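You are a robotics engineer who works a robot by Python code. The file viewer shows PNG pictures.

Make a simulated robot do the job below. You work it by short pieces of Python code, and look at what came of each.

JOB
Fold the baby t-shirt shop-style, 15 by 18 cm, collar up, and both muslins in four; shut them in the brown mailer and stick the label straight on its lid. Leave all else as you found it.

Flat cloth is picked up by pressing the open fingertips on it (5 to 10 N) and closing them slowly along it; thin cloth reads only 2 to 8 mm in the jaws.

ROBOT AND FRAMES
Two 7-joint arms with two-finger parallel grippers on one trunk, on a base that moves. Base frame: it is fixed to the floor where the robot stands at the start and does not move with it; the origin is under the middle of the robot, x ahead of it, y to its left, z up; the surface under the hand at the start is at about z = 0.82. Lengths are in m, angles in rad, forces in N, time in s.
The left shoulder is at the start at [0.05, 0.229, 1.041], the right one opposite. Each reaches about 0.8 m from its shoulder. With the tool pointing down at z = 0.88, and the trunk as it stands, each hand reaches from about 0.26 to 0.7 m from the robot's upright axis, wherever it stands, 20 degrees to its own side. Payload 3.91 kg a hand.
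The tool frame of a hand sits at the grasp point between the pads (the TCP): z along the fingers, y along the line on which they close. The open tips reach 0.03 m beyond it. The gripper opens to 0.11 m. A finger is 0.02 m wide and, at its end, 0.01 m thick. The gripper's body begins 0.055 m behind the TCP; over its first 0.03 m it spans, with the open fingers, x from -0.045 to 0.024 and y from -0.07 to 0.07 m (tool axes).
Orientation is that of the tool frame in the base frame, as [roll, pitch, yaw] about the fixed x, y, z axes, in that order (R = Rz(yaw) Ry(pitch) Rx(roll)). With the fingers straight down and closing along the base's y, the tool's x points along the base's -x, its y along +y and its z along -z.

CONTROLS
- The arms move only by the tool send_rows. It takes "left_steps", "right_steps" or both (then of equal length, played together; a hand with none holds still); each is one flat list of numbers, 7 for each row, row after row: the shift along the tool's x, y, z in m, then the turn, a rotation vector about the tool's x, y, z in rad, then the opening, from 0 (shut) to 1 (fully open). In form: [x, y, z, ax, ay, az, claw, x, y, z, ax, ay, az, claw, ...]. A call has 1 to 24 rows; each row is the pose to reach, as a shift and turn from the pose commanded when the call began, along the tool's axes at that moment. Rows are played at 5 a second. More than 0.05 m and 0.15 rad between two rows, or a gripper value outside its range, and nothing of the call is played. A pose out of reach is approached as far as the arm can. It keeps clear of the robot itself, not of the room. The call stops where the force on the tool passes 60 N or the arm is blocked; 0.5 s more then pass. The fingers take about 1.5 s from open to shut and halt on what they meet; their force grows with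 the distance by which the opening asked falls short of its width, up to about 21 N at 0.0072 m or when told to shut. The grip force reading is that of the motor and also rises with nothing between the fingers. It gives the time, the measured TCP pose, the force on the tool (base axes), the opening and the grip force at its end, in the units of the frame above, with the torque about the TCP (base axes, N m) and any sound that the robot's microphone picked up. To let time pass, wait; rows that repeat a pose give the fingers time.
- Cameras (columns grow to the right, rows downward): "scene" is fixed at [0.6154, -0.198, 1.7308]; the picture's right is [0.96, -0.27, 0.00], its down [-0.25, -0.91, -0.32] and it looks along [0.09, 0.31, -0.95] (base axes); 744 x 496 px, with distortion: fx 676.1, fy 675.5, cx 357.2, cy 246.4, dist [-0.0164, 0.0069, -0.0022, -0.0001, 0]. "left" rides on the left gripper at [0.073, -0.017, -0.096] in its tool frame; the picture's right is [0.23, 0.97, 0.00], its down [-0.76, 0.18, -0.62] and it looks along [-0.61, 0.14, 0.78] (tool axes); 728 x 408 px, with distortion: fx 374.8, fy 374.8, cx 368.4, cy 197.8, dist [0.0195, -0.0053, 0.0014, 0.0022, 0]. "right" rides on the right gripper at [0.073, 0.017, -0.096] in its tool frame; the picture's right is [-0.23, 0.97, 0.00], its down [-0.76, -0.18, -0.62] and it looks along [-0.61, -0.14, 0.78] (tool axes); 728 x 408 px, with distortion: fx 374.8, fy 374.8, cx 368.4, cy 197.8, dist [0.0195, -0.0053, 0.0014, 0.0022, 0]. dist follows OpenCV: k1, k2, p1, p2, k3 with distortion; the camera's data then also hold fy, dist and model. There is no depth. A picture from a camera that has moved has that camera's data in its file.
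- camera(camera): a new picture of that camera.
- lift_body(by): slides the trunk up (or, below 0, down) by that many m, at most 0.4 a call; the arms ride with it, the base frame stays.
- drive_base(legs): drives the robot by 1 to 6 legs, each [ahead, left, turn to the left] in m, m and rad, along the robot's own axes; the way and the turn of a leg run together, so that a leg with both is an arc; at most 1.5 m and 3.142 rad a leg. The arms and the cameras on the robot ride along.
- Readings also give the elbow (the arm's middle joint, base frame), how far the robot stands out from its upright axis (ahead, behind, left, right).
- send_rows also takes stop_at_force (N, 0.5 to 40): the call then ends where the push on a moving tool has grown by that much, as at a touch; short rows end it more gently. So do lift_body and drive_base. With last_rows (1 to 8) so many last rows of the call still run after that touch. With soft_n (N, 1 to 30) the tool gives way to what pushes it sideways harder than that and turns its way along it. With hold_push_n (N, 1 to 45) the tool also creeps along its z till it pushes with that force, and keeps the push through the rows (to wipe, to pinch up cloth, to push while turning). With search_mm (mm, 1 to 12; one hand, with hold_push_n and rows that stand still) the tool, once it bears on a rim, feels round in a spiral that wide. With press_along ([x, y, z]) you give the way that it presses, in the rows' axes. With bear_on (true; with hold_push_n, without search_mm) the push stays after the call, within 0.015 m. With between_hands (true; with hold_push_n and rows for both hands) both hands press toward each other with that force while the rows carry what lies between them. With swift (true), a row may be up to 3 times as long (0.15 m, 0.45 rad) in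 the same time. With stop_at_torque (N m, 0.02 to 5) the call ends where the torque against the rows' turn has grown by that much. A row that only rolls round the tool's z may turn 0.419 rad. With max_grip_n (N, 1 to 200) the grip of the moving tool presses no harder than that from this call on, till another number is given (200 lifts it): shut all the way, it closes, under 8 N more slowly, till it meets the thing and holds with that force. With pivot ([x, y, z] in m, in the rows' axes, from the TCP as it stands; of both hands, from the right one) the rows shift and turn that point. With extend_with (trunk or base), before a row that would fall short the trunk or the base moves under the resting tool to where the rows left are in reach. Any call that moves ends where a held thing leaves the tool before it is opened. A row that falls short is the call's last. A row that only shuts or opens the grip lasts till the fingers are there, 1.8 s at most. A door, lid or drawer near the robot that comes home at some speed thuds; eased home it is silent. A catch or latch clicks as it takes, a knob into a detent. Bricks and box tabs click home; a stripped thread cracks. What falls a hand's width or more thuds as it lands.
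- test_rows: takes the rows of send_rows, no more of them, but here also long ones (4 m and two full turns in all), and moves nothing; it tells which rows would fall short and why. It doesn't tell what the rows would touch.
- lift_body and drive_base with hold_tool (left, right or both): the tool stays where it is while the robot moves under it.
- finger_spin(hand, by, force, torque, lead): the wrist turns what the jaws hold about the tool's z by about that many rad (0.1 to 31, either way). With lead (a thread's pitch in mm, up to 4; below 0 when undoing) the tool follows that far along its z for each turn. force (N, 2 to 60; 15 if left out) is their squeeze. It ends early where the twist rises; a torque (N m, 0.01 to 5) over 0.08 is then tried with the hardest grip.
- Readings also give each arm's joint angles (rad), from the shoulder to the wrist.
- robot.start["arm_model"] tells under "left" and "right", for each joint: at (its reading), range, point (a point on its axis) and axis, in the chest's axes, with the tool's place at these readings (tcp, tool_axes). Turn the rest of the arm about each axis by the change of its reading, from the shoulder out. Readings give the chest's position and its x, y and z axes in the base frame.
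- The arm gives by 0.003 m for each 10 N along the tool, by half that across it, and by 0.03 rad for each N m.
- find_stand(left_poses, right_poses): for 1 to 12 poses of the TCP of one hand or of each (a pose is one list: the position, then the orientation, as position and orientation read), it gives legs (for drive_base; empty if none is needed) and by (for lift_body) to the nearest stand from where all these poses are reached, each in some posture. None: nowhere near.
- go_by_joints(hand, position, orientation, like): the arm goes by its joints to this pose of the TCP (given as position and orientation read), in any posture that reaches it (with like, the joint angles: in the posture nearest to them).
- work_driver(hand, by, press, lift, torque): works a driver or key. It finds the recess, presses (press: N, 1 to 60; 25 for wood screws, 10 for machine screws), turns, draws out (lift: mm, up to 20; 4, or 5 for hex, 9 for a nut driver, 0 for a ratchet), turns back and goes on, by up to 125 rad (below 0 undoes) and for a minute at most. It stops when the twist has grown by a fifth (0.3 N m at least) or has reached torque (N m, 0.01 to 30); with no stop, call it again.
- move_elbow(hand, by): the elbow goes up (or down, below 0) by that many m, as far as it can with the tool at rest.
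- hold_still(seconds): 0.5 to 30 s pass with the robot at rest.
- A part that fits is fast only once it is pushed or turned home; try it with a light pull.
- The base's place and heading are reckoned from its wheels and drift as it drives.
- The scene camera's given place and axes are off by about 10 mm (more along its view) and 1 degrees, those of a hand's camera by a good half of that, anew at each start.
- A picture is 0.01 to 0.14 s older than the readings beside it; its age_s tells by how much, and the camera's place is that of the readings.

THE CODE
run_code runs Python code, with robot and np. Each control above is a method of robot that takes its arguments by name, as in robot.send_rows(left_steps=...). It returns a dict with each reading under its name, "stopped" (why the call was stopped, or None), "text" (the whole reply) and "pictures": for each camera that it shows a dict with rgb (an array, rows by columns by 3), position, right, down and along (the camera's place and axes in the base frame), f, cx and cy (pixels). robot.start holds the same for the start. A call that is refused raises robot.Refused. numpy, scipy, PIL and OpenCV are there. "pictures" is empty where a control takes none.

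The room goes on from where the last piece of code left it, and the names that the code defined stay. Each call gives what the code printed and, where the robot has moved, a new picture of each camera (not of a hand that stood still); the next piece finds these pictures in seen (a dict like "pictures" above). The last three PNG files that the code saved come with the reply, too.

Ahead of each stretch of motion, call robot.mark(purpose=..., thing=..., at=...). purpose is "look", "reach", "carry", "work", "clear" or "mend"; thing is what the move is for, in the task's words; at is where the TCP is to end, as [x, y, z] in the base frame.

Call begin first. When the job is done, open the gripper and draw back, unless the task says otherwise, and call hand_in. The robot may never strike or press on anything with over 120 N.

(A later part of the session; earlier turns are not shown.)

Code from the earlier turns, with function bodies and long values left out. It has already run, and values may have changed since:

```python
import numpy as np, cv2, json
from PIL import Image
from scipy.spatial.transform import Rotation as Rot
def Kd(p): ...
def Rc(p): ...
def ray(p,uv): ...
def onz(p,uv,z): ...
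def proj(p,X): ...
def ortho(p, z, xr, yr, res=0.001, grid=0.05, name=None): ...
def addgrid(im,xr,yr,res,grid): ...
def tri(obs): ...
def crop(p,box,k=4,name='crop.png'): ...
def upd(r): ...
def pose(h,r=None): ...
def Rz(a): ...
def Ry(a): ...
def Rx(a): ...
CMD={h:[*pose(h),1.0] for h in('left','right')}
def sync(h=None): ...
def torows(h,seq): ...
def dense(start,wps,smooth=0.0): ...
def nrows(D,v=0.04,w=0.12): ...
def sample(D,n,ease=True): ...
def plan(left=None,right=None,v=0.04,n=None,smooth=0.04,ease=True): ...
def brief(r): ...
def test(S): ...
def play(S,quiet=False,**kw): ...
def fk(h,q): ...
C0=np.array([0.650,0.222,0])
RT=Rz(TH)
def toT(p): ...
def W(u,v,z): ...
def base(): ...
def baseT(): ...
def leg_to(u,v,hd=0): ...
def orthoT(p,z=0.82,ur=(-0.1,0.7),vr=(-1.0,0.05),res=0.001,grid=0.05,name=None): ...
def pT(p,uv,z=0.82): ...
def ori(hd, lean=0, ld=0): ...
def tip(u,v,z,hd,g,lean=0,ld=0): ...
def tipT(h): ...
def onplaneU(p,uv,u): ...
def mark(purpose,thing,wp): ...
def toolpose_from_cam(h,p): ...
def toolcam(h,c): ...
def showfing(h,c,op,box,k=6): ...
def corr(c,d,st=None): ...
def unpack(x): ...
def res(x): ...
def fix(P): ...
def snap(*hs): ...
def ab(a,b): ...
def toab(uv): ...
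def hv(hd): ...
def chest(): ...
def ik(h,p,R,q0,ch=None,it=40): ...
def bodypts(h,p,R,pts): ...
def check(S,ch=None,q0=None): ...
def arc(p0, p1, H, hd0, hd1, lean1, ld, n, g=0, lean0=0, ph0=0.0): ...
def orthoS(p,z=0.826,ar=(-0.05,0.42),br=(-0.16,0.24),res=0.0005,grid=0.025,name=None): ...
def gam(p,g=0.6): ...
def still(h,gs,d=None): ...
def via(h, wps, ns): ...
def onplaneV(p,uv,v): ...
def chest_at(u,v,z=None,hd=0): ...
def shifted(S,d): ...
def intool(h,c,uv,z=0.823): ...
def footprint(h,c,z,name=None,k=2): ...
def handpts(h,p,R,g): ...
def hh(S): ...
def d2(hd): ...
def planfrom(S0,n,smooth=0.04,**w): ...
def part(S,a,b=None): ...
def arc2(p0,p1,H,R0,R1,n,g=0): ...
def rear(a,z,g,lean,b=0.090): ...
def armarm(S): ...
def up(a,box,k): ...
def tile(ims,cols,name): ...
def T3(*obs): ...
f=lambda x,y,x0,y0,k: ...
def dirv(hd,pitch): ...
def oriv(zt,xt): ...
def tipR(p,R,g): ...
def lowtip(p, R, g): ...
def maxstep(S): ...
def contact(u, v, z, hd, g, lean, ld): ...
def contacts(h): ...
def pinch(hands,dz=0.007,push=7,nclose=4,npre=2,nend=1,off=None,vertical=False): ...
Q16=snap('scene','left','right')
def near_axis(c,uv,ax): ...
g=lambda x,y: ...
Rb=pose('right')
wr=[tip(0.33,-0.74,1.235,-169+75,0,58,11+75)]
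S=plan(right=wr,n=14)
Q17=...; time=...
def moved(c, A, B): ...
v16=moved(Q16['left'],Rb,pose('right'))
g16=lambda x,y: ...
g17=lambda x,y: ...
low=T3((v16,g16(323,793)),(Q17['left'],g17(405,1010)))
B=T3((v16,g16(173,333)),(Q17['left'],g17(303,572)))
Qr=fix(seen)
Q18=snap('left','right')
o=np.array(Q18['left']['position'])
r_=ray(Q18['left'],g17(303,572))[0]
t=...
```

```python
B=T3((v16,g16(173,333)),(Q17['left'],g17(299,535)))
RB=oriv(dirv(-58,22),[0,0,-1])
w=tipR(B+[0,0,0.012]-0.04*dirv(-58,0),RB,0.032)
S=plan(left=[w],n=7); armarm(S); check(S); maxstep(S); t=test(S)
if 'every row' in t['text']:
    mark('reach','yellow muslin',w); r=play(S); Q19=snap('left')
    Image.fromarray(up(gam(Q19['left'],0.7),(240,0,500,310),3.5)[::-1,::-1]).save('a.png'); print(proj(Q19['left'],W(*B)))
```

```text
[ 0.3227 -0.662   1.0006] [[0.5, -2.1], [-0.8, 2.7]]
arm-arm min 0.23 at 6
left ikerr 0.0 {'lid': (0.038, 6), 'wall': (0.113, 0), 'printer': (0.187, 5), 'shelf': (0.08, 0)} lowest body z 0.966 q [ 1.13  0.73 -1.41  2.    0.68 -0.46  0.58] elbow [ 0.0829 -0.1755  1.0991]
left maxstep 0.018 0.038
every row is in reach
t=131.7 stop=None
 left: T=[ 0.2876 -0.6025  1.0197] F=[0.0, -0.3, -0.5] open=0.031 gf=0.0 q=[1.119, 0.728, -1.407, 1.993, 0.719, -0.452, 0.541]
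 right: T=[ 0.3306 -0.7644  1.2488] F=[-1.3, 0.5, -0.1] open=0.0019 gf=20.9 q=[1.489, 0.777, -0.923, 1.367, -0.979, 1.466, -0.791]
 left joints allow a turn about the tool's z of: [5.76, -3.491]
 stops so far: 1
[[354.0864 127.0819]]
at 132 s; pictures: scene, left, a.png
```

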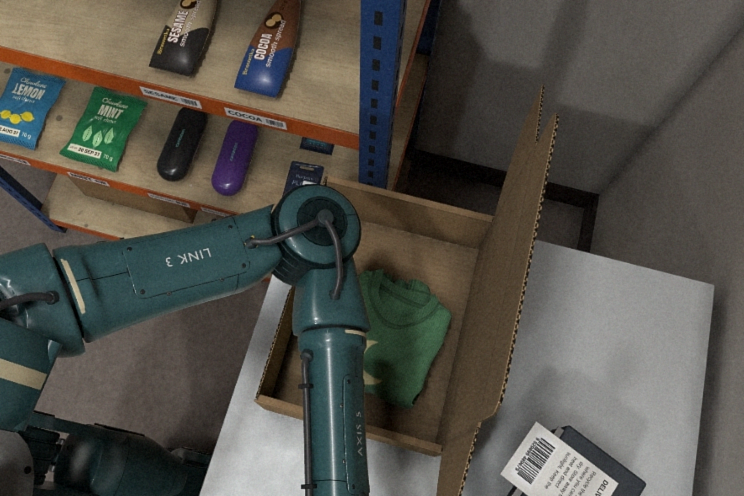

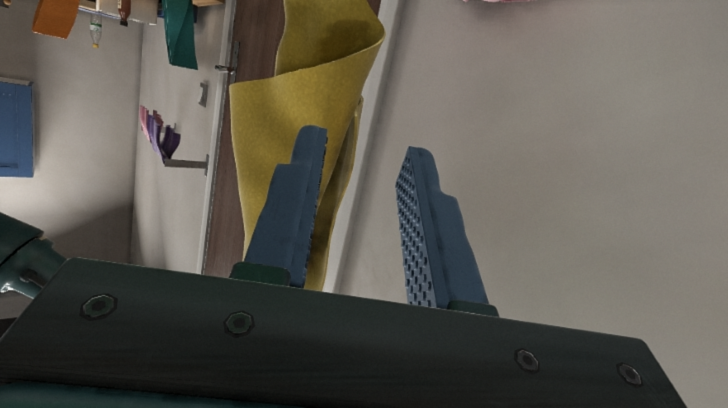

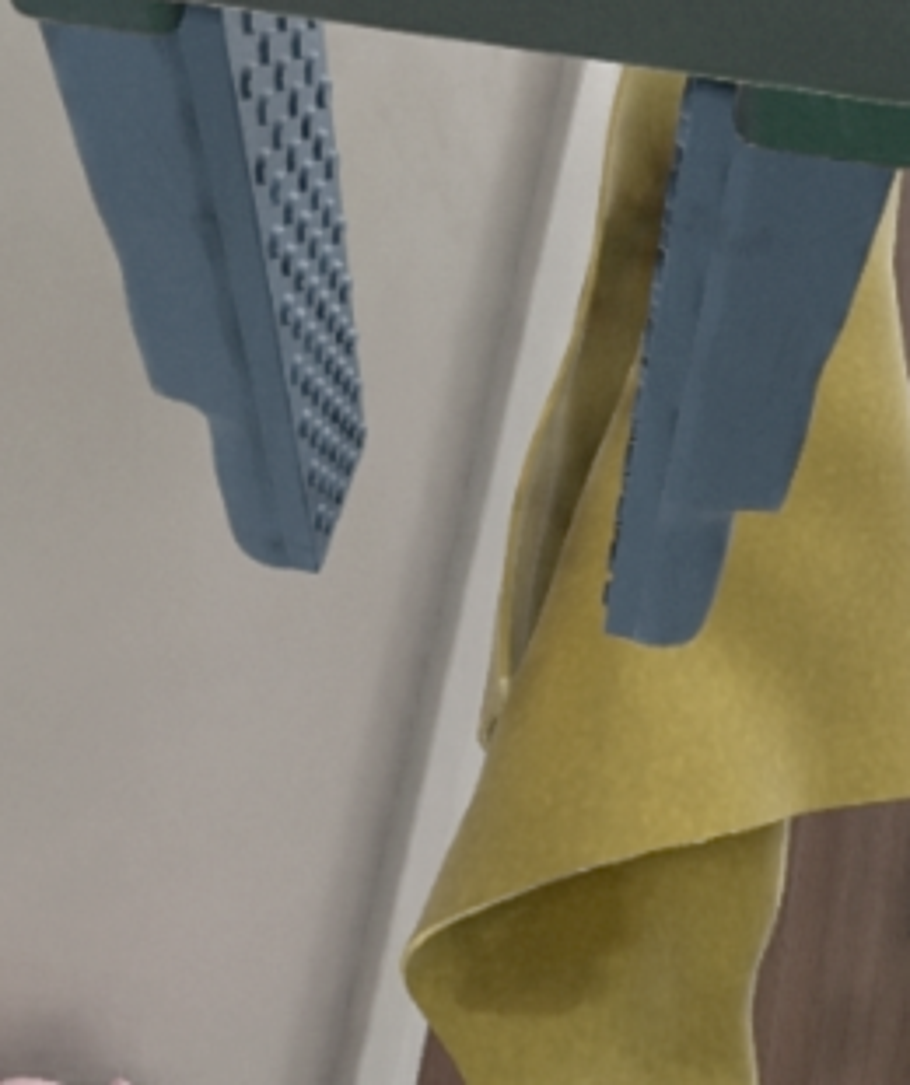

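```python
g19=lambda x,y:(500-x/3.5-0.5,310-y/3.5-0.5)
T3((Q17['left'],g17(303,550)),(Q19['left'],g19(503,683)))
T3((Q17['left'],g17(655,600)),(Q19['left'],(229.5,84)))
T3((Q17['left'],g17(255,722)),(Q19['left'],g19(408,950)))
B=T3((v16,g16(173,333)),(Q19['left'],g19(503,683)))
T3((v16,g16(587,353)),(Q19['left'],(229.5,84)))
T3((v16,g16(198,235)),(Q19['left'],g19(518,490)))
T3((Q17['left'],g17(305,425)),(Q19['left'],g19(518,490)))
p,R=pose('left'); print((W(*B)-p)@R)
```

```text
[ 0.3291 -0.6715  0.9951] [[-0.1, -0.1], [0.1, 0.1]]
[ 0.2915 -0.7598  0.9977] [[-0.1, -0.3], [0.2, 0.5]]
[ 0.3662 -0.7107  0.9495] [[-0.1, -0.7], [0.1, 1.1]]
[ 0.3221 -0.6627  0.9985] [[0.5, -3.9], [-2.6, 8.2]]
[ 0.2968 -0.7787  1.003 ] [[0.6, -5.0], [-1.7, 6.3]]
[ 0.3268 -0.6629  1.0267] [[0.0, -3.7], [-2.5, 6.9]]
[ 0.3197 -0.6531  1.0201] [[0.3, 0.2], [-0.4, -0.3]]
[-0.0067 -0.0022  0.0722]
at 132 s; pictures: none, as the robot has not moved
```

```python
Bc=np.array([0.327,-0.669,0.996]); sd=0.003*dirv(32,0)
w1=tipR(Bc+sd+[0,0,0.008]+0.019*dirv(-58,0),RB,0.028); w2=tipR(Bc+[0,0,0.008]+0.019*dirv(-58,0),RB,0)
S={'left':via('left',[w1,w2,w2],[5,3,1])}; mark('reach','yellow muslin',w2); r=play(S)
Q20=snap('left','right'); Image.fromarray(up(gam(Q20['left'],0.7),(240,0,500,310),3.5)[::-1,::-1]).save('a.png')
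```

```text
t=134.5 stop=None
 left: T=[ 0.3229 -0.66    1.0112] F=[0.1, -0.4, -0.6] open=0.0019 gf=21.1 q=[1.154, 0.511, -1.429, 1.773, 0.716, -0.45, 0.539]
 right: T=[ 0.3306 -0.7645  1.2487] F=[-1.5, 0.4, -0.2] open=0.0019 gf=20.5 q=[1.489, 0.777, -0.923, 1.365, -0.979, 1.468, -0.789]
 left joints allow a turn about the tool's z of: [5.934, -3.491]
 stops so far: 1
at 135 s; pictures: scene, left, a.png
```

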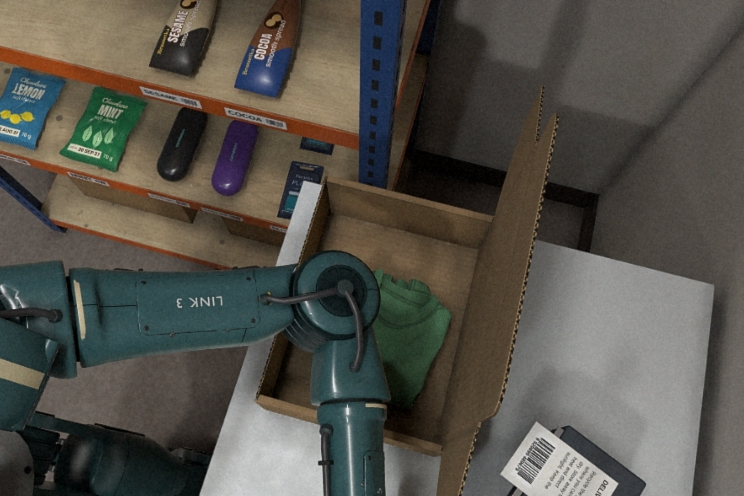

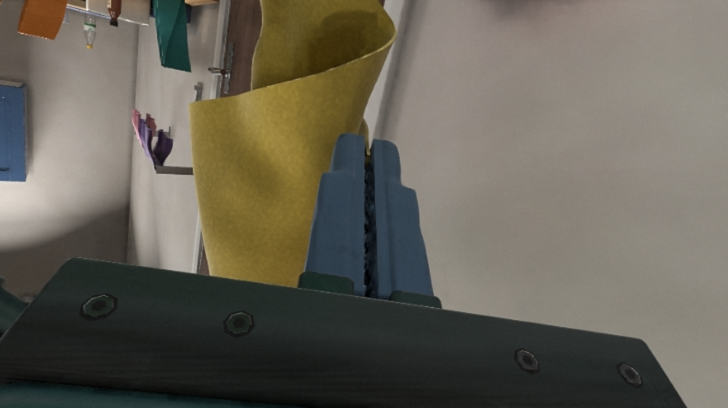

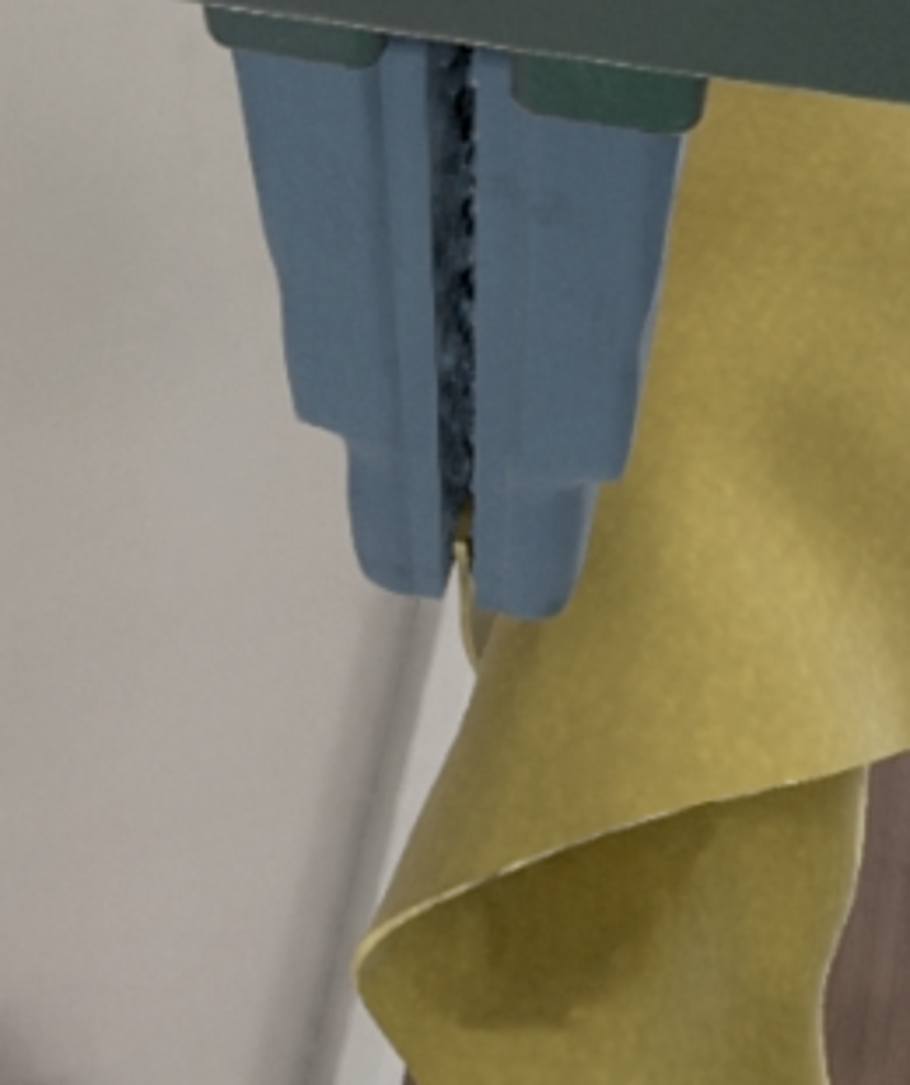

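```python
def slerp(R0,R1,t): return R0@Rot.from_rotvec(Rot.from_matrix(R0.T@R1).as_rotvec()*t).as_matrix()
def ctip(h): p,R,g=CMD[h]; return (p+0.03*R[:,2]-C0)@RT
def spread(l1,r1,Rl,Rr,n,dip=0.0):
    l0,r0=ctip('left'),ctip('right'); l1=np.array(l1); r1=np.array(r1); S={'left':[],'right':[]}
    L0=np.linalg.norm(r0-l0); L1=np.linalg.norm(r1-l1)
    for i in range(1,n+1):
        t=i/n; t=0.35*t+0.65*(3*t*t-2*t**3)
        m=(l0+r0)/2*(1-t)+(l1+r1)/2*t; d=(r0-l0)*(1-t)+(r1-l1)*t; d=d/np.linalg.norm(d)*(L0*(1-t)+L1*t-dip*np.sin(np.pi*t))
        S['left'].append(tipR(m-d/2,slerp(CMD['left'][1],Rl,t),0)); S['right'].append(tipR(m+d/2,slerp(CMD['right'][1],Rr,t),0))
    return S
Rl=oriv([0.2,-0.3,-1],[0,1,0]); Rr=oriv([0.2,0.4,-1],[0,1,0])
S=spread([0.19,-0.595,1.12],[0.19,-0.823,1.12],Rl,Rr,16,0.012); armarm(S); check(S); maxstep(S); t=test(S)
```

```text
arm-arm min 0.17 at 15
left ikerr 0.0001 {'lid': (0.037, 0), 'wall': (0.122, 0), 'printer': (0.199, 0), 'shelf': (0.164, 8)} lowest body z 0.962 q [ 1.94  0.5  -1.53  2.02  1.77 -1.33 -0.04] elbow [ 0.1212 -0.2343  1.3039]
right ikerr 0.0001 {'lid': (0.406, 15), 'wall': (0.537, 0), 'printer': (0.55, 0), 'shelf': (0.784, 0)} lowest body z 1.134 q [ 1.45  1.24 -1.    2.14 -1.27  1.56 -0.67] elbow [-0.0299 -1.1107  1.1977]
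left maxstep 0.019 0.084
right maxstep 0.017 0.055
every row is in reach
at 136 s; pictures: scene
```

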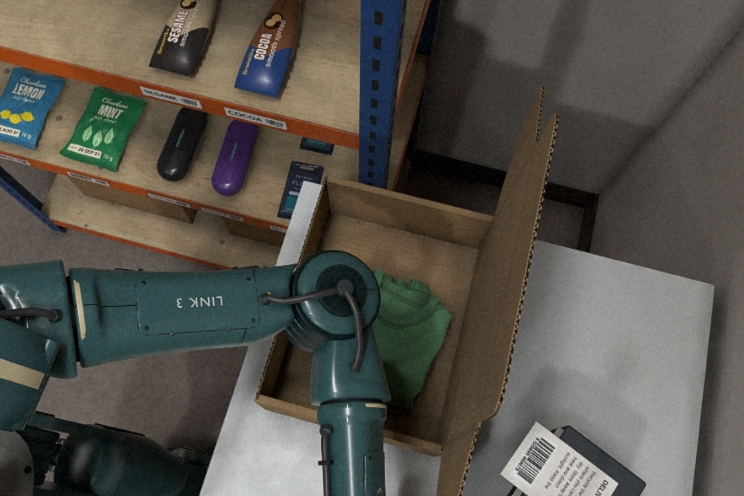

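```python
mark('work','yellow muslin',S['left'][-1]); r=play(S); time.sleep(0.8); Q21=snap('left','right')
tile([gam(Q21['left'],0.7)[::-1,::-1],gam(Q21['right'],0.7)[::-1,::-1]],1,'a.png')
```

```text
t=139.2 stop=None
 left: T=[ 0.1859 -0.5854  1.1454] F=[-1.5, -3.1, -1.0] open=0.0019 gf=21.1 q=[1.936, 0.51, -1.538, 2.016, 1.777, -1.328, -0.058]
 right: T=[ 0.1851 -0.8321  1.1466] F=[0.7, 2.6, 0.4] open=0.0019 gf=21.3 q=[1.456, 1.223, -1.004, 2.128, -1.269, 1.571, -0.661]
 left joints allow a turn about the tool's z of: [2.967, -3.665]
 right joints allow a turn about the tool's z of: [3.665, -2.269]
 stops so far: 1
at 140 s; pictures: scene, right, left, a.png
```

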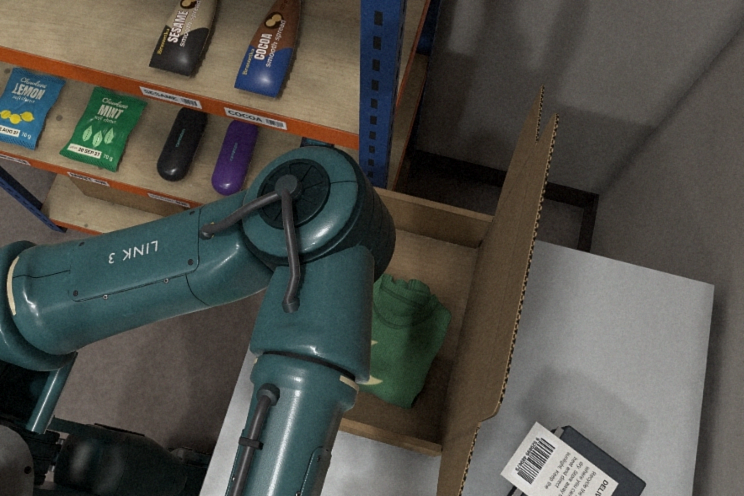

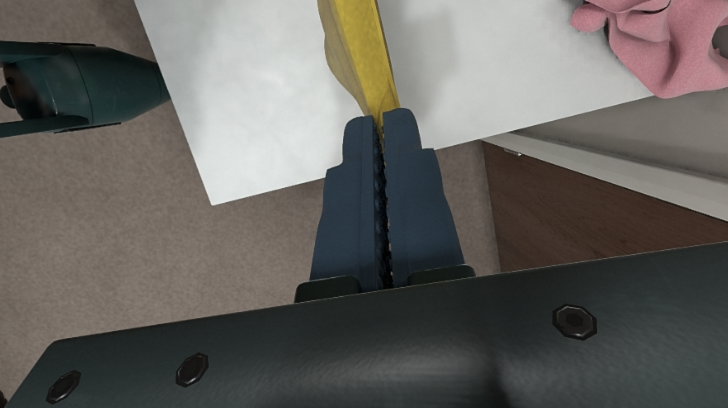

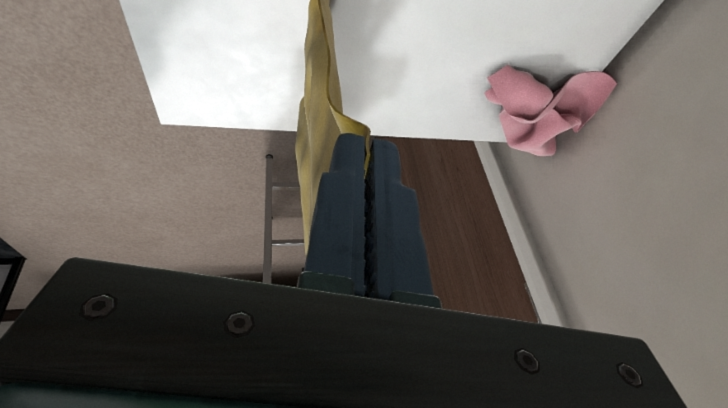

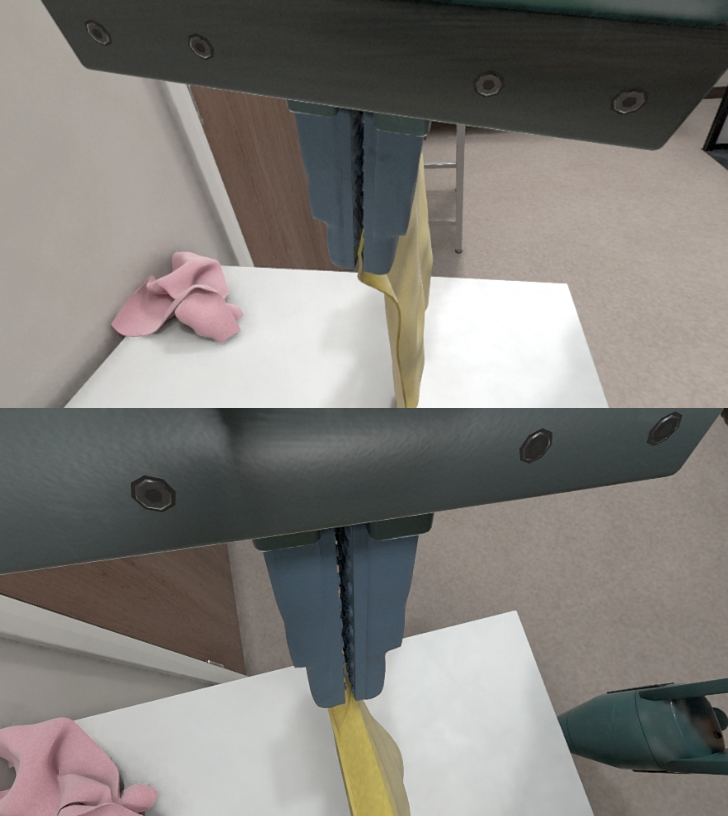

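```python
def both(path,vl,vr,Rl,Rr,n,smooth=0.03):
    return plan(left=[tipR((u,vl,z),Rl,0) for u,z in path],right=[tipR((u,vr,z),Rr,0) for u,z in path],n=n,smooth=smooth)
S=both([(0.175,1.085),(0.22,1.04),(0.35,0.915)],-0.604,-0.824,Rl,Rr,14,0.02); check(S); maxstep(S)
mark('work','yellow muslin',S['left'][-1]); r=play(S); Q22=snap('left','right')
tile([gam(Q22['left'],0.7)[::-1,::-1],gam(Q22['right'],0.7)[::-1,::-1]],1,'a.png')
```

```text
left ikerr 0.0001 {'lid': (0.003, 13), 'wall': (0.165, 13), 'printer': (0.134, 13), 'shelf': (0.201, 0)} lowest body z 0.974 q [ 1.53  0.32 -1.77  1.41  1.52 -1.01 -0.47] elbow [ 0.1596 -0.2886  1.1861]
right ikerr 0.0001 {'lid': (0.366, 9), 'wall': (0.473, 13), 'printer': (0.411, 13), 'shelf': (0.784, 0)} lowest body z 0.968 q [ 1.16  0.89 -1.23  1.52 -1.61  1.21 -1.07] elbow [ 0.048  -1.0522  1.1224]
left maxstep 0.024 0.0
right maxstep 0.024 0.0
t=143.9 stop=None
 left: T=[ 0.3445 -0.5936  0.9387] F=[-0.5, -1.0, -0.5] open=0.0019 gf=20.9 q=[1.529, 0.318, -1.782, 1.401, 1.534, -1.004, -0.496]
 right: T=[ 0.3441 -0.8346  0.9407] F=[-0.6, 0.6, 0.2] open=0.0019 gf=21.2 q=[1.171, 0.881, -1.26, 1.508, -1.593, 1.203, -1.07]
 left joints allow a turn about the tool's z of: [2.443, -3.491]
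 right joints allow a turn about the tool's z of: [4.014, -1.92]
 stops so far: 1
at 144 s; pictures: scene, right, left, a.png
```

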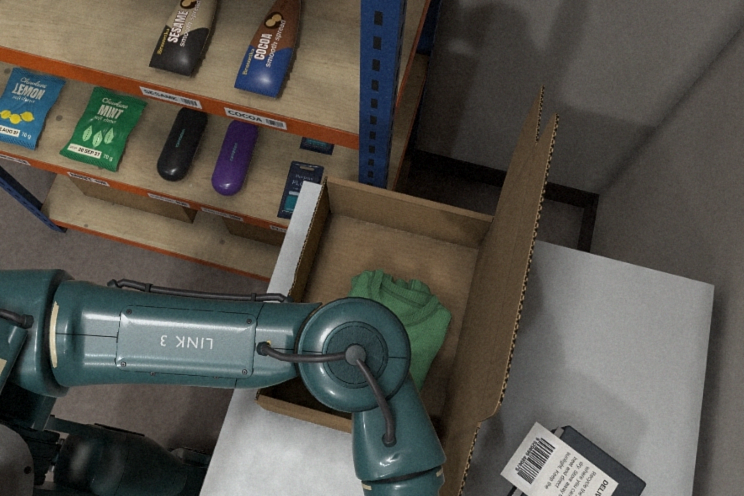

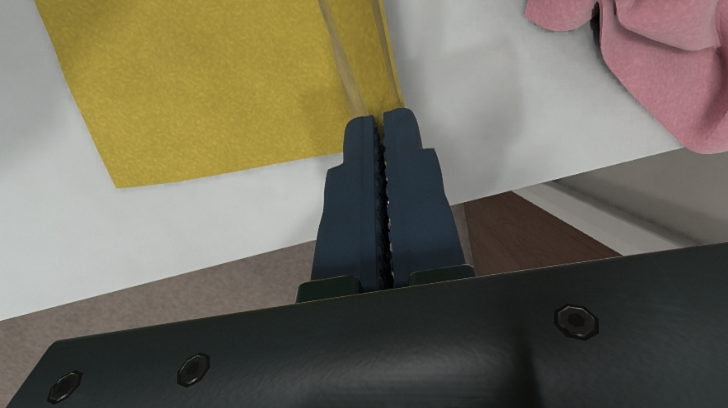

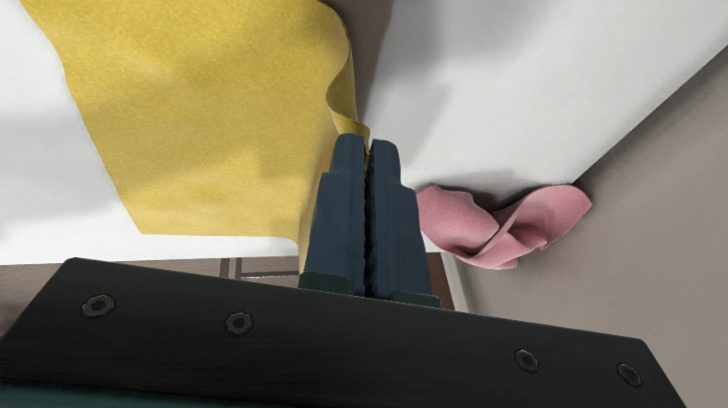

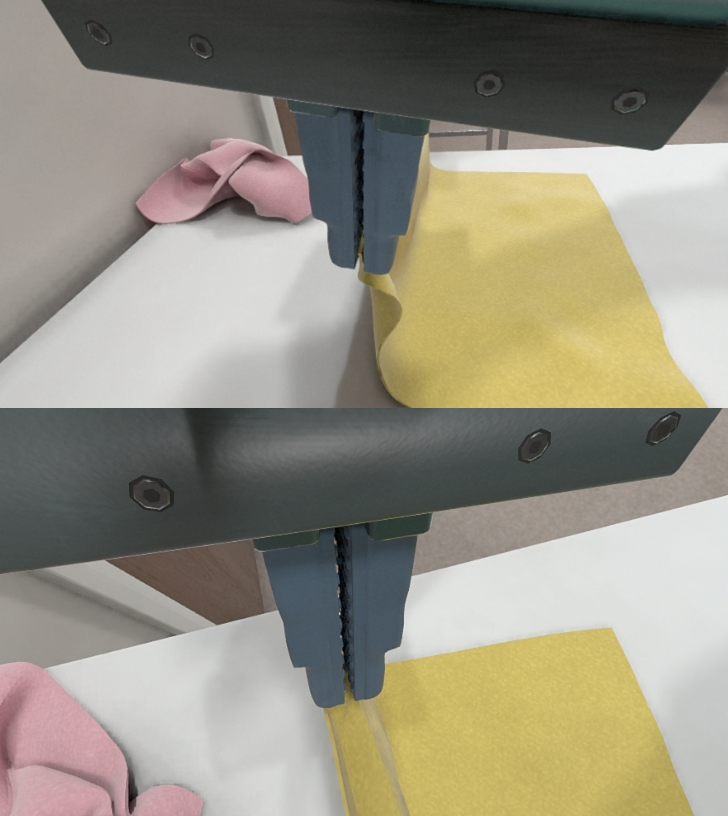

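```python
print(pT(Q22['right'],[(117,188),(35,0),(340,153)],0.821))
print(pT(Q22['left'],[(141,233),(66,75),(22,0),(295,237),(320,0)],0.821))
print(tipT('left'),tipT('right'))
a=orthoT(Q22['left'],z=0.821,ur=(0.1,0.45),vr=(-0.9,-0.53),res=0.0006,grid=0.025); b=orthoT(Q22['right'],z=0.821,ur=(0.1,0.45),vr=(-0.9,-0.53),res=0.0006,grid=0.025); tile([a,b],2,'a.png')
```

```text
[[ 0.1981 -0.8299  0.821 ]
 [ 0.1978 -0.7273  0.821 ]
 [ 0.3312 -0.8402  0.821 ]]
[[ 0.1997 -0.8311  0.821 ]
 [ 0.2077 -0.6507  0.821 ]
 [ 0.2062 -0.6095  0.821 ]
 [ 0.3401 -0.8425  0.821 ]
 [ 0.3378 -0.5892  0.821 ]]
[ 0.3499 -0.6021  0.9104] [ 0.3493 -0.8237  0.9132]
at 144 s; pictures: a.png
```

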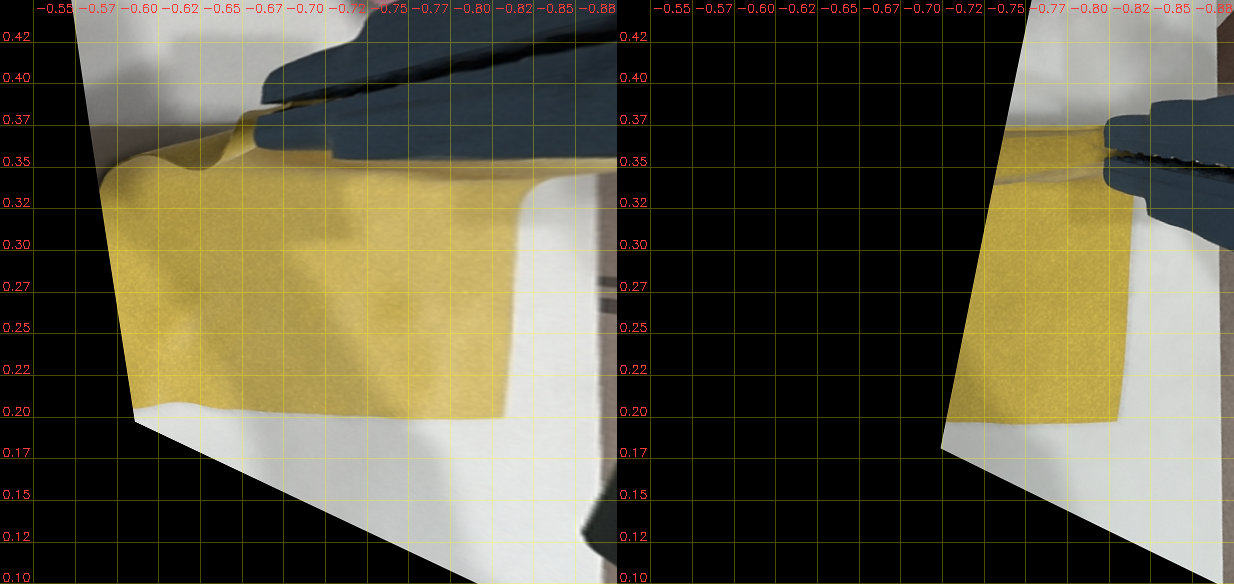

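```python
Rl2=oriv([0.84,-0.22,-1],[0,1,0]); Rr2=oriv([0.84,0.22,-1],[0,1,0])
def lw(h,pts,R0,R1): return [tipR(p,slerp(R0,R1,t),0) for p,t in pts]
wl=lw('left',[((0.325,-0.601,0.922),0.25),((0.275,-0.597,0.89),0.65),((0.236,-0.594,0.848),1)],Rl,Rl2)
wr=lw('right',[((0.322,-0.822,0.925),0.25),((0.27,-0.818,0.893),0.65),((0.229,-0.815,0.851),1)],Rr,Rr2)
S=plan(left=wl,right=wr,n=12,smooth=0.02); check(S); maxstep(S); armarm(S); t=test(S)
if 'every row' in t['text']:
    mark('work','yellow muslin',S['left'][-1]); r=play(S); Q23=snap('left','right')
    a=orthoT(Q23['left'],z=0.821,ur=(0.1,0.45),vr=(-0.9,-0.53),res=0.0006,grid=0.025); b=orthoT(Q23['right'],z=0.821,ur=(0.1,0.45),vr=(-0.9,-0.53),res=0.0006,grid=0.025); tile([a,b],2,'a.png')
```

```text
left ikerr 0.0 {'lid': (0.007, 0), 'wall': (0.135, 11), 'printer': (0.136, 0), 'shelf': (0.242, 5)} lowest body z 0.867 q [ 1.41  0.3  -2.08  2.02  0.4  -1.28  0.5 ] elbow [ 0.1552 -0.2926  1.1436]
right ikerr 0.0 {'lid': (0.345, 8), 'wall': (0.411, 11), 'printer': (0.402, 8), 'shelf': (0.76, 11)} lowest body z 0.869 q [ 0.75  1.18 -1.4   2.25 -2.86  0.92 -0.21] elbow [-0.0519 -1.1022  1.1044]
left maxstep 0.017 0.052
right maxstep 0.018 0.054
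arm-arm min 0.12 at 11
every row is in reach
t=147.0 stop=None
 left: T=[ 0.217  -0.5865  0.8679] F=[-0.4, -0.7, -0.4] open=0.0019 gf=20.7 q=[1.395, 0.312, -2.07, 2.014, 0.41, -1.272, 0.473]
 right: T=[ 0.2084 -0.8197  0.873 ] F=[-1.1, -0.2, -0.1] open=0.0019 gf=20.6 q=[0.747, 1.178, -1.391, 2.25, -2.845, 0.925, -0.22]
 left joints allow a turn about the tool's z of: [4.014, -3.84]
 right joints allow a turn about the tool's z of: [4.538, -2.793]
 stops so far: 1
at 147 s; pictures: scene, right, left, a.png
```

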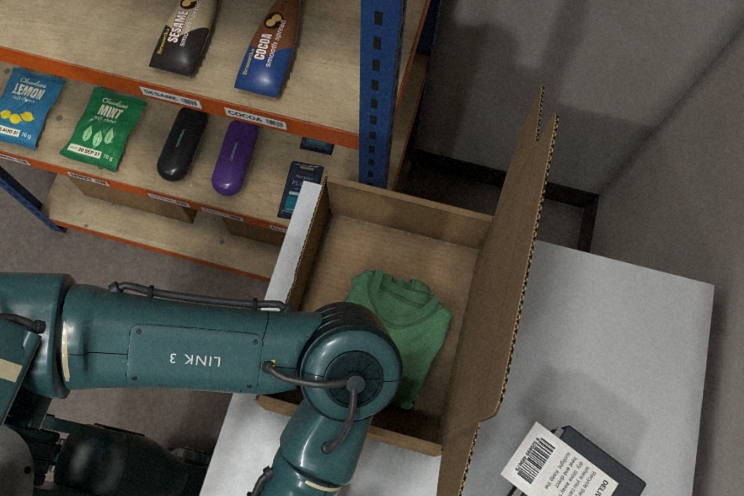

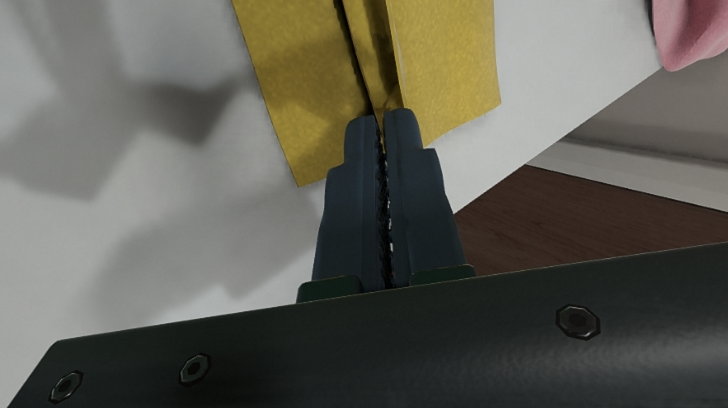

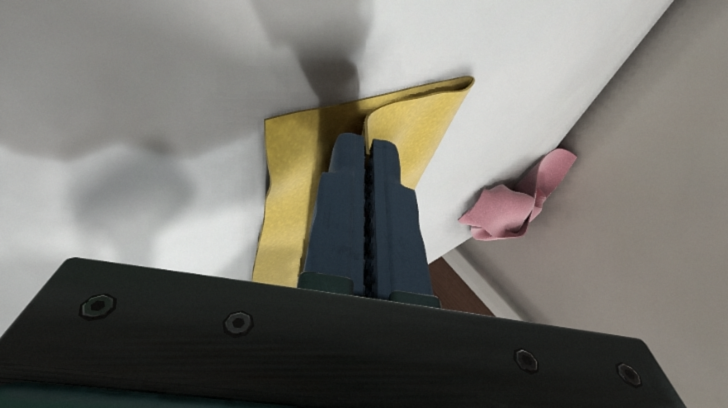

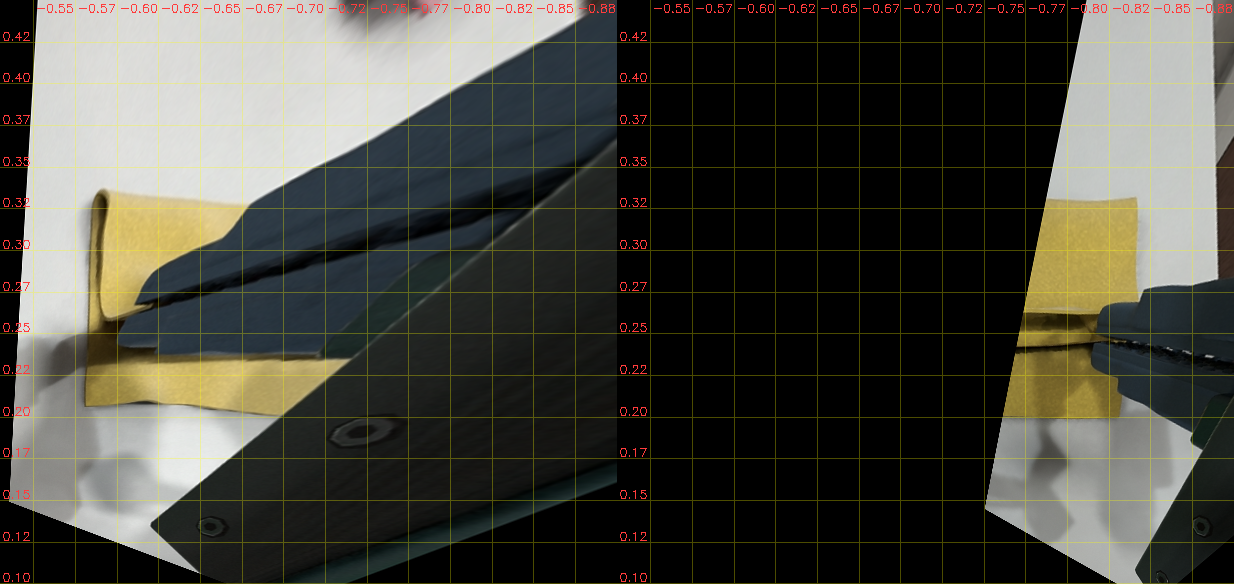

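```python
l1=(0.222,-0.593,0.836); r1=(0.218,-0.815,0.840)
S={'left':via('left',[lowtip(l1,Rl2,0),lowtip((0.220,-0.593,0.836),Rl2,0.03),lowtip((0.220,-0.593,0.836),Rl2,0.03)],[3,3,1]),
   'right':via('right',[lowtip(r1,Rr2,0),lowtip((0.216,-0.815,0.840),Rr2,0.03),lowtip((0.216,-0.815,0.840),Rr2,0.03)],[3,3,1])}
check(S); mark('work','yellow muslin',S['left'][-1]); r=play(S)
```

```text
left ikerr 0.0001 {'lid': (0.062, 6), 'wall': (0.123, 2), 'printer': (0.224, 6), 'shelf': (0.261, 6)} lowest body z 0.855 q [ 1.39  0.31 -2.07  2.03  0.39 -1.29  0.49] elbow [ 0.1534 -0.29    1.1366]
right ikerr 0.0136 {'lid': (0.349, 6), 'wall': (0.41, 1), 'printer': (0.405, 5), 'shelf': (0.76, 3)} lowest body z 0.858 q [ 0.53  1.15 -1.16  2.25 -2.84  0.95 -0.31] elbow [-0.0689 -1.0993  1.0826]
t=148.8 stop=None
 left: T=[ 0.2124 -0.5857  0.8655] F=[-0.1, -0.2, -0.6] open=0.0301 gf=0.0 q=[1.384, 0.318, -2.072, 2.026, 0.393, -1.283, 0.483]
 right: T=[ 0.2078 -0.8204  0.8715] F=[-1.6, -0.5, -0.1] open=0.0298 gf=0.1 q=[0.318, 1.1, -0.901, 2.25, -2.8, 0.984, -0.452]
 left joints allow a turn about the tool's z of: [4.014, -3.84]
 right joints allow a turn about the tool's z of: [4.538, -2.793]
 stops so far: 1
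at 149 s; pictures: scene, right, left
```

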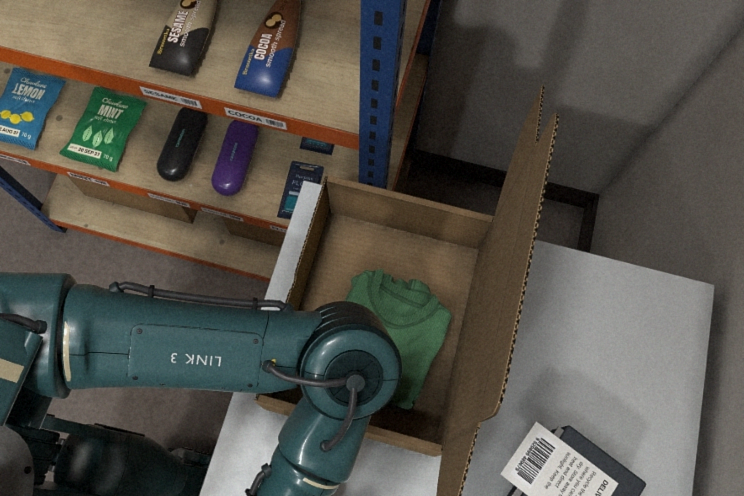

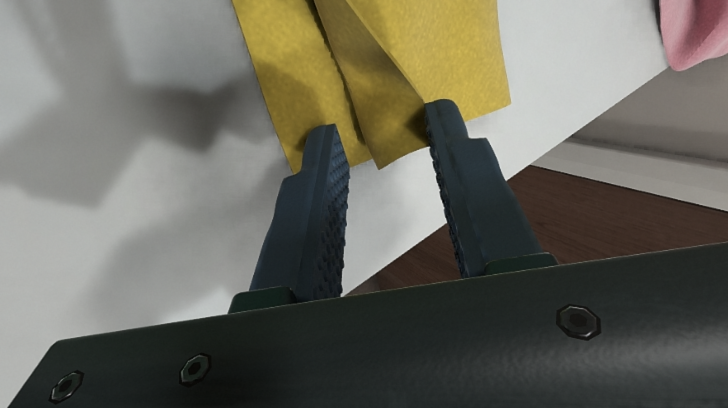

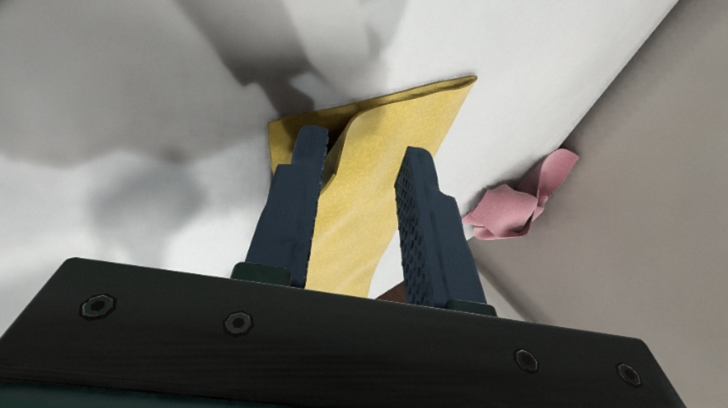

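```python
Q24=fix(seen); tile([up(gam(Q24['right'],0.7),(270,0,520,220),3.5),up(gam(Q24['left'],0.7),(250,60,500,310),3.1)],2,'a.png')
for z in(0.824,0.835,0.85): print(z,pT(Q24['right'],[(380,169),(315,0),(423,101),(345,0),(511,103),(292,172),(372,160)],z)[:,:2].tolist())
print(contacts('right'))
```

```text
0.824 [[0.2374, -0.8398], [0.2275, -0.7677], [0.2695, -0.819], [0.2399, -0.7702], [0.3339, -0.8425], [0.1975, -0.8226], [0.2344, -0.8339]]
0.835 [[0.2303, -0.834], [0.2213, -0.7679], [0.2598, -0.8149], [0.2327, -0.7702], [0.3189, -0.8365], [0.1938, -0.8182], [0.2276, -0.8286]]
0.85 [[0.2207, -0.8262], [0.2128, -0.7682], [0.2465, -0.8094], [0.2228, -0.7702], [0.2984, -0.8283], [0.1887, -0.8123], [0.2183, -0.8214]]
[array([ 0.2161, -0.8253,  0.8379]), array([ 0.2391, -0.8253,  0.8568])]
at 149 s; pictures: a.png
```

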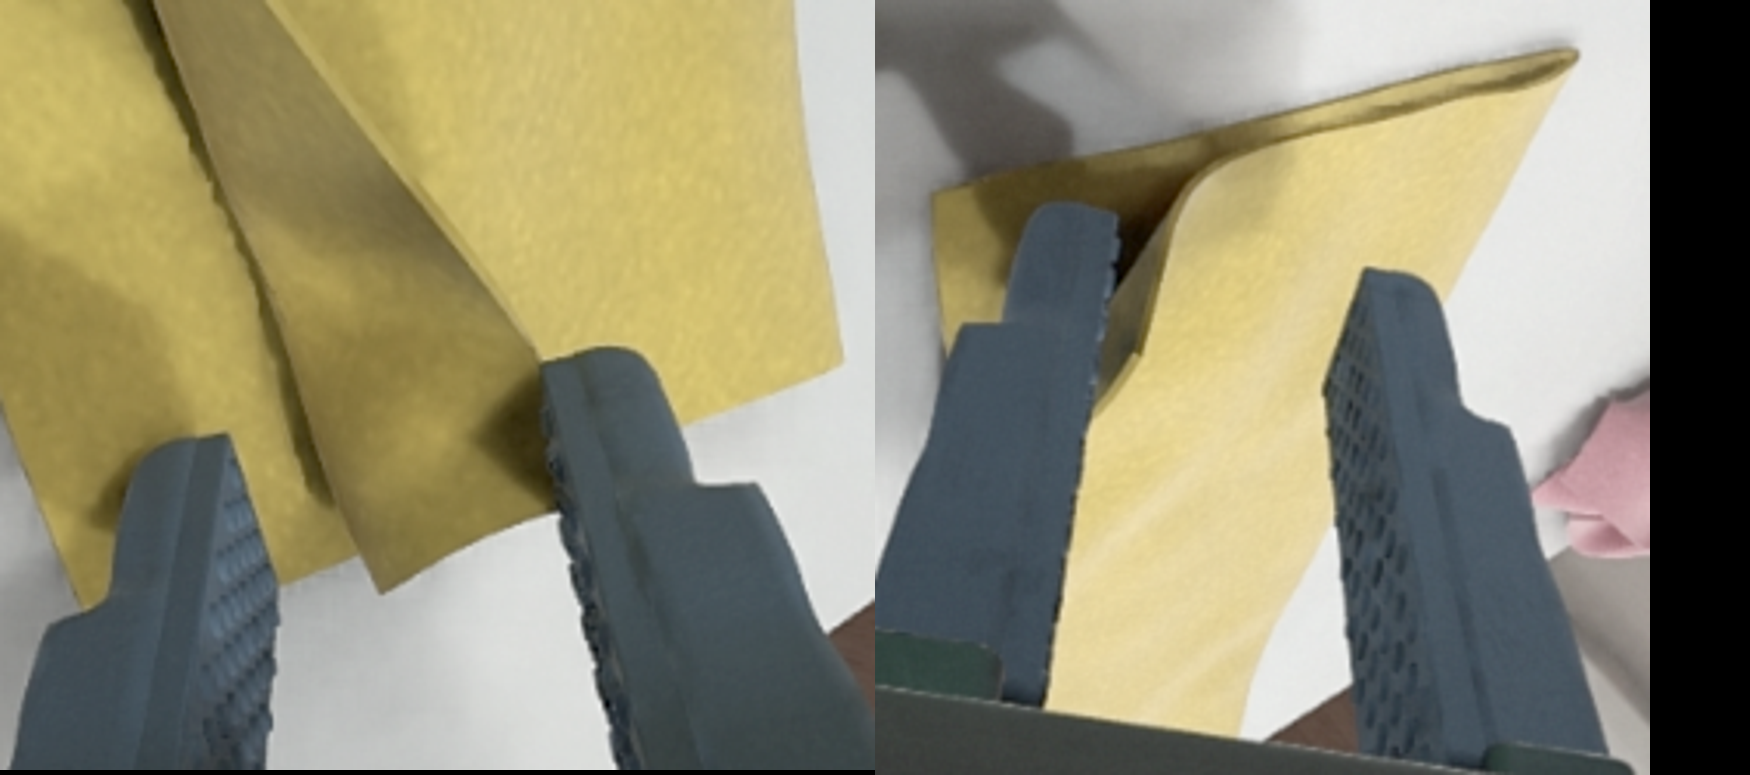

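```python
def shiftw(h,d,g=None):
    p,R,g0=CMD[h]; return (p+RT@np.array(d,float),R,g0 if g is None else g/0.11)
S0={'left':via('left',[shiftw('left',[-0.018,0,0.006]),shiftw('left',[-0.04,0,0.025])],[3,2]),'right':via('right',[shiftw('right',[-0.008,0,0.018]),shiftw('right',[-0.04,0,0.03])],[3,2])}
S=planfrom(S0,16,left=[tip(0.19,-0.62,0.92,-60,0.04,25,-10),tip(0.245,-0.70,0.95,-4,0.045)],right=[tip(0.22,-0.87,0.95,-125,0.03,30,10),tip(0.36,-0.93,1.03,-168,0.03,25,12)])
armarm(S); check(S); maxstep(S); t=test(S)
if 'every row' in t['text']:
    mark('reach','yellow muslin',S['left'][-1]); r=play(S); Q25=snap('left','right')
    orthoT(Q25['left'],z=0.823,ur=(0.15,0.4),vr=(-0.9,-0.53),res=0.0004,grid=0.025,name='a.png')
```

```text
arm-arm min 0.116 at 16
left ikerr 0.0001 {'lid': (0.055, 13), 'wall': (0.13, 0), 'printer': (0.229, 0), 'shelf': (0.26, 0)} lowest body z 0.867 q [ 1.31 -0.1  -1.34  1.28  1.25 -1.74  1.26] elbow [ 0.1558 -0.4162  1.1264]
right ikerr 0.0001 {'lid': (0.349, 0), 'wall': (0.412, 0), 'printer': (0.408, 0), 'shelf': (0.758, 4)} lowest body z 0.874 q [ 0.93  0.89 -0.55  1.69 -2.06  1.65  0.25] elbow [ 0.0246 -1.0586  1.0924]
left maxstep 0.015 0.123
right maxstep 0.024 0.105
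every row is in reach
t=153.6 stop=None
 left: T=[ 0.2459 -0.6976  0.9766] F=[-0.3, -0.3, -0.4] open=0.0453 gf=0.1 q=[1.304, -0.091, -1.337, 1.281, 1.248, -1.735, 1.246]
 right: T=[ 0.3481 -0.932   1.0554] F=[-0.9, -0.5, -0.1] open=0.0298 gf=0.0 q=[0.929, 0.885, -0.555, 1.684, -2.068, 1.655, 0.243]
 left joints allow a turn about the tool's z of: [4.189, -1.92]
 right joints allow a turn about the tool's z of: [2.967, -3.316]
 stops so far: 1
at 154 s; pictures: scene, right, left, a.png
```

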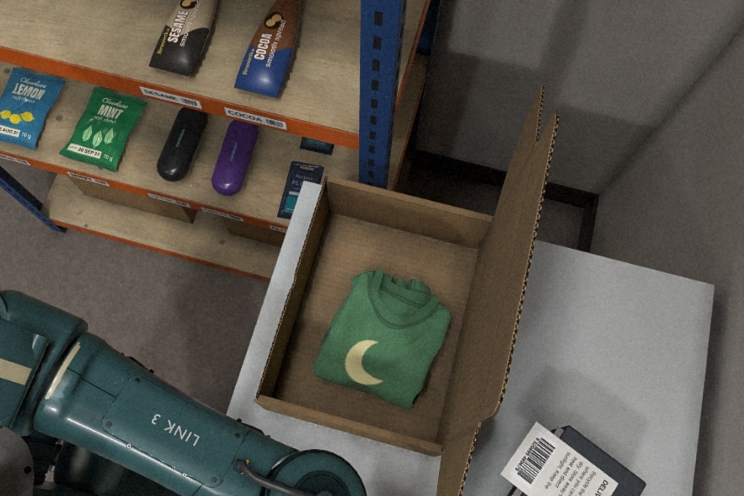

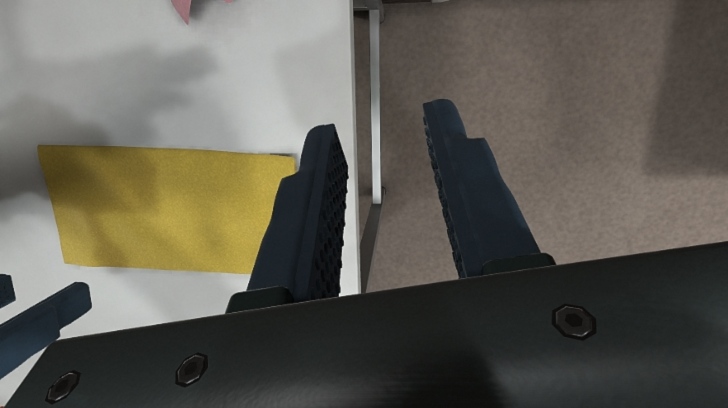

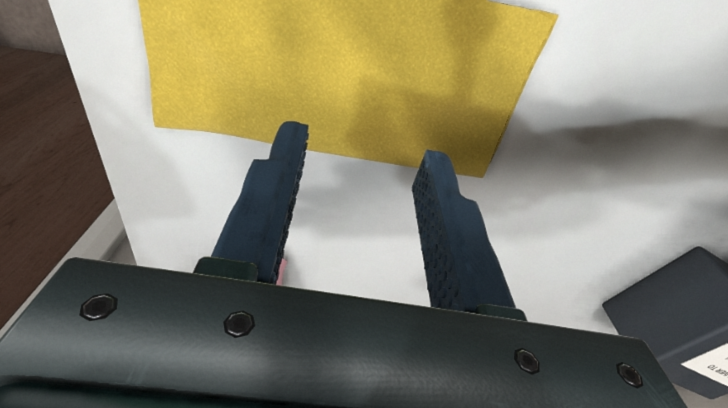

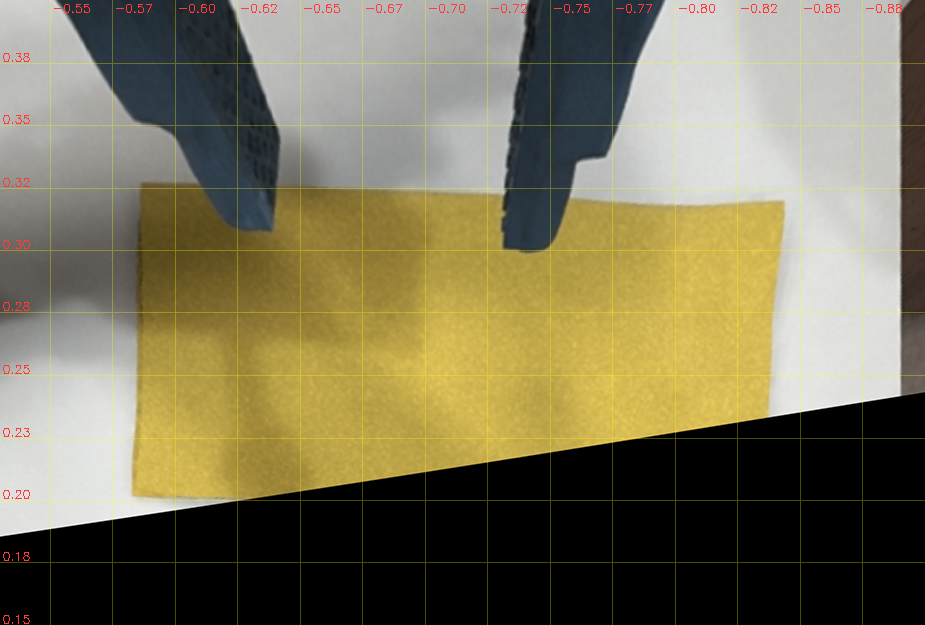

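```python
wl=tip(0.259,-0.711,0.832,-2,0.042)
S=plan(left=[wl],n=5); check(S); mark('reach','yellow muslin',wl); r=play(S,quiet=True)
r=pinch({'left':None},dz=0.008,nclose=7,npre=2,nend=1,push=8)
Q=snap('right'); Image.fromarray(gam(Q['right'],0.7)).save('a.png')
```

```text
left ikerr 0.0 {'lid': (0.062, 0), 'wall': (0.13, 4), 'printer': (0.236, 4), 'shelf': (0.326, 0)} lowest body z 0.904 q [ 1.15 -0.17 -1.46  1.03  1.12 -1.51  1.17] elbow [ 0.1345 -0.4387  1.0791]
t=163.2 stop=None
 left: T=[ 0.2588 -0.709   0.8504] F=[-0.2, -0.4, 8.6] open=0.0068 gf=3.6 q=[1.129, -0.169, -1.464, 1.014, 1.11, -1.491, 1.147]
 right: T=[ 0.3476 -0.9319  1.0557] F=[-0.9, -0.2, -0.2] open=0.0298 gf=0.0 q=[0.929, 0.885, -0.555, 1.684, -2.068, 1.655, 0.243]
 left_mean force: [-0.06, -0.15, 8.22]
 right_mean force: [-0.98, -0.26, -0.23]
 left joints allow a turn about the tool's z of: [4.189, -1.92]
 stops so far: 1
left tip [ 0.2587 -0.709   0.8204]
at 163 s; pictures: scene, left, a.png
```

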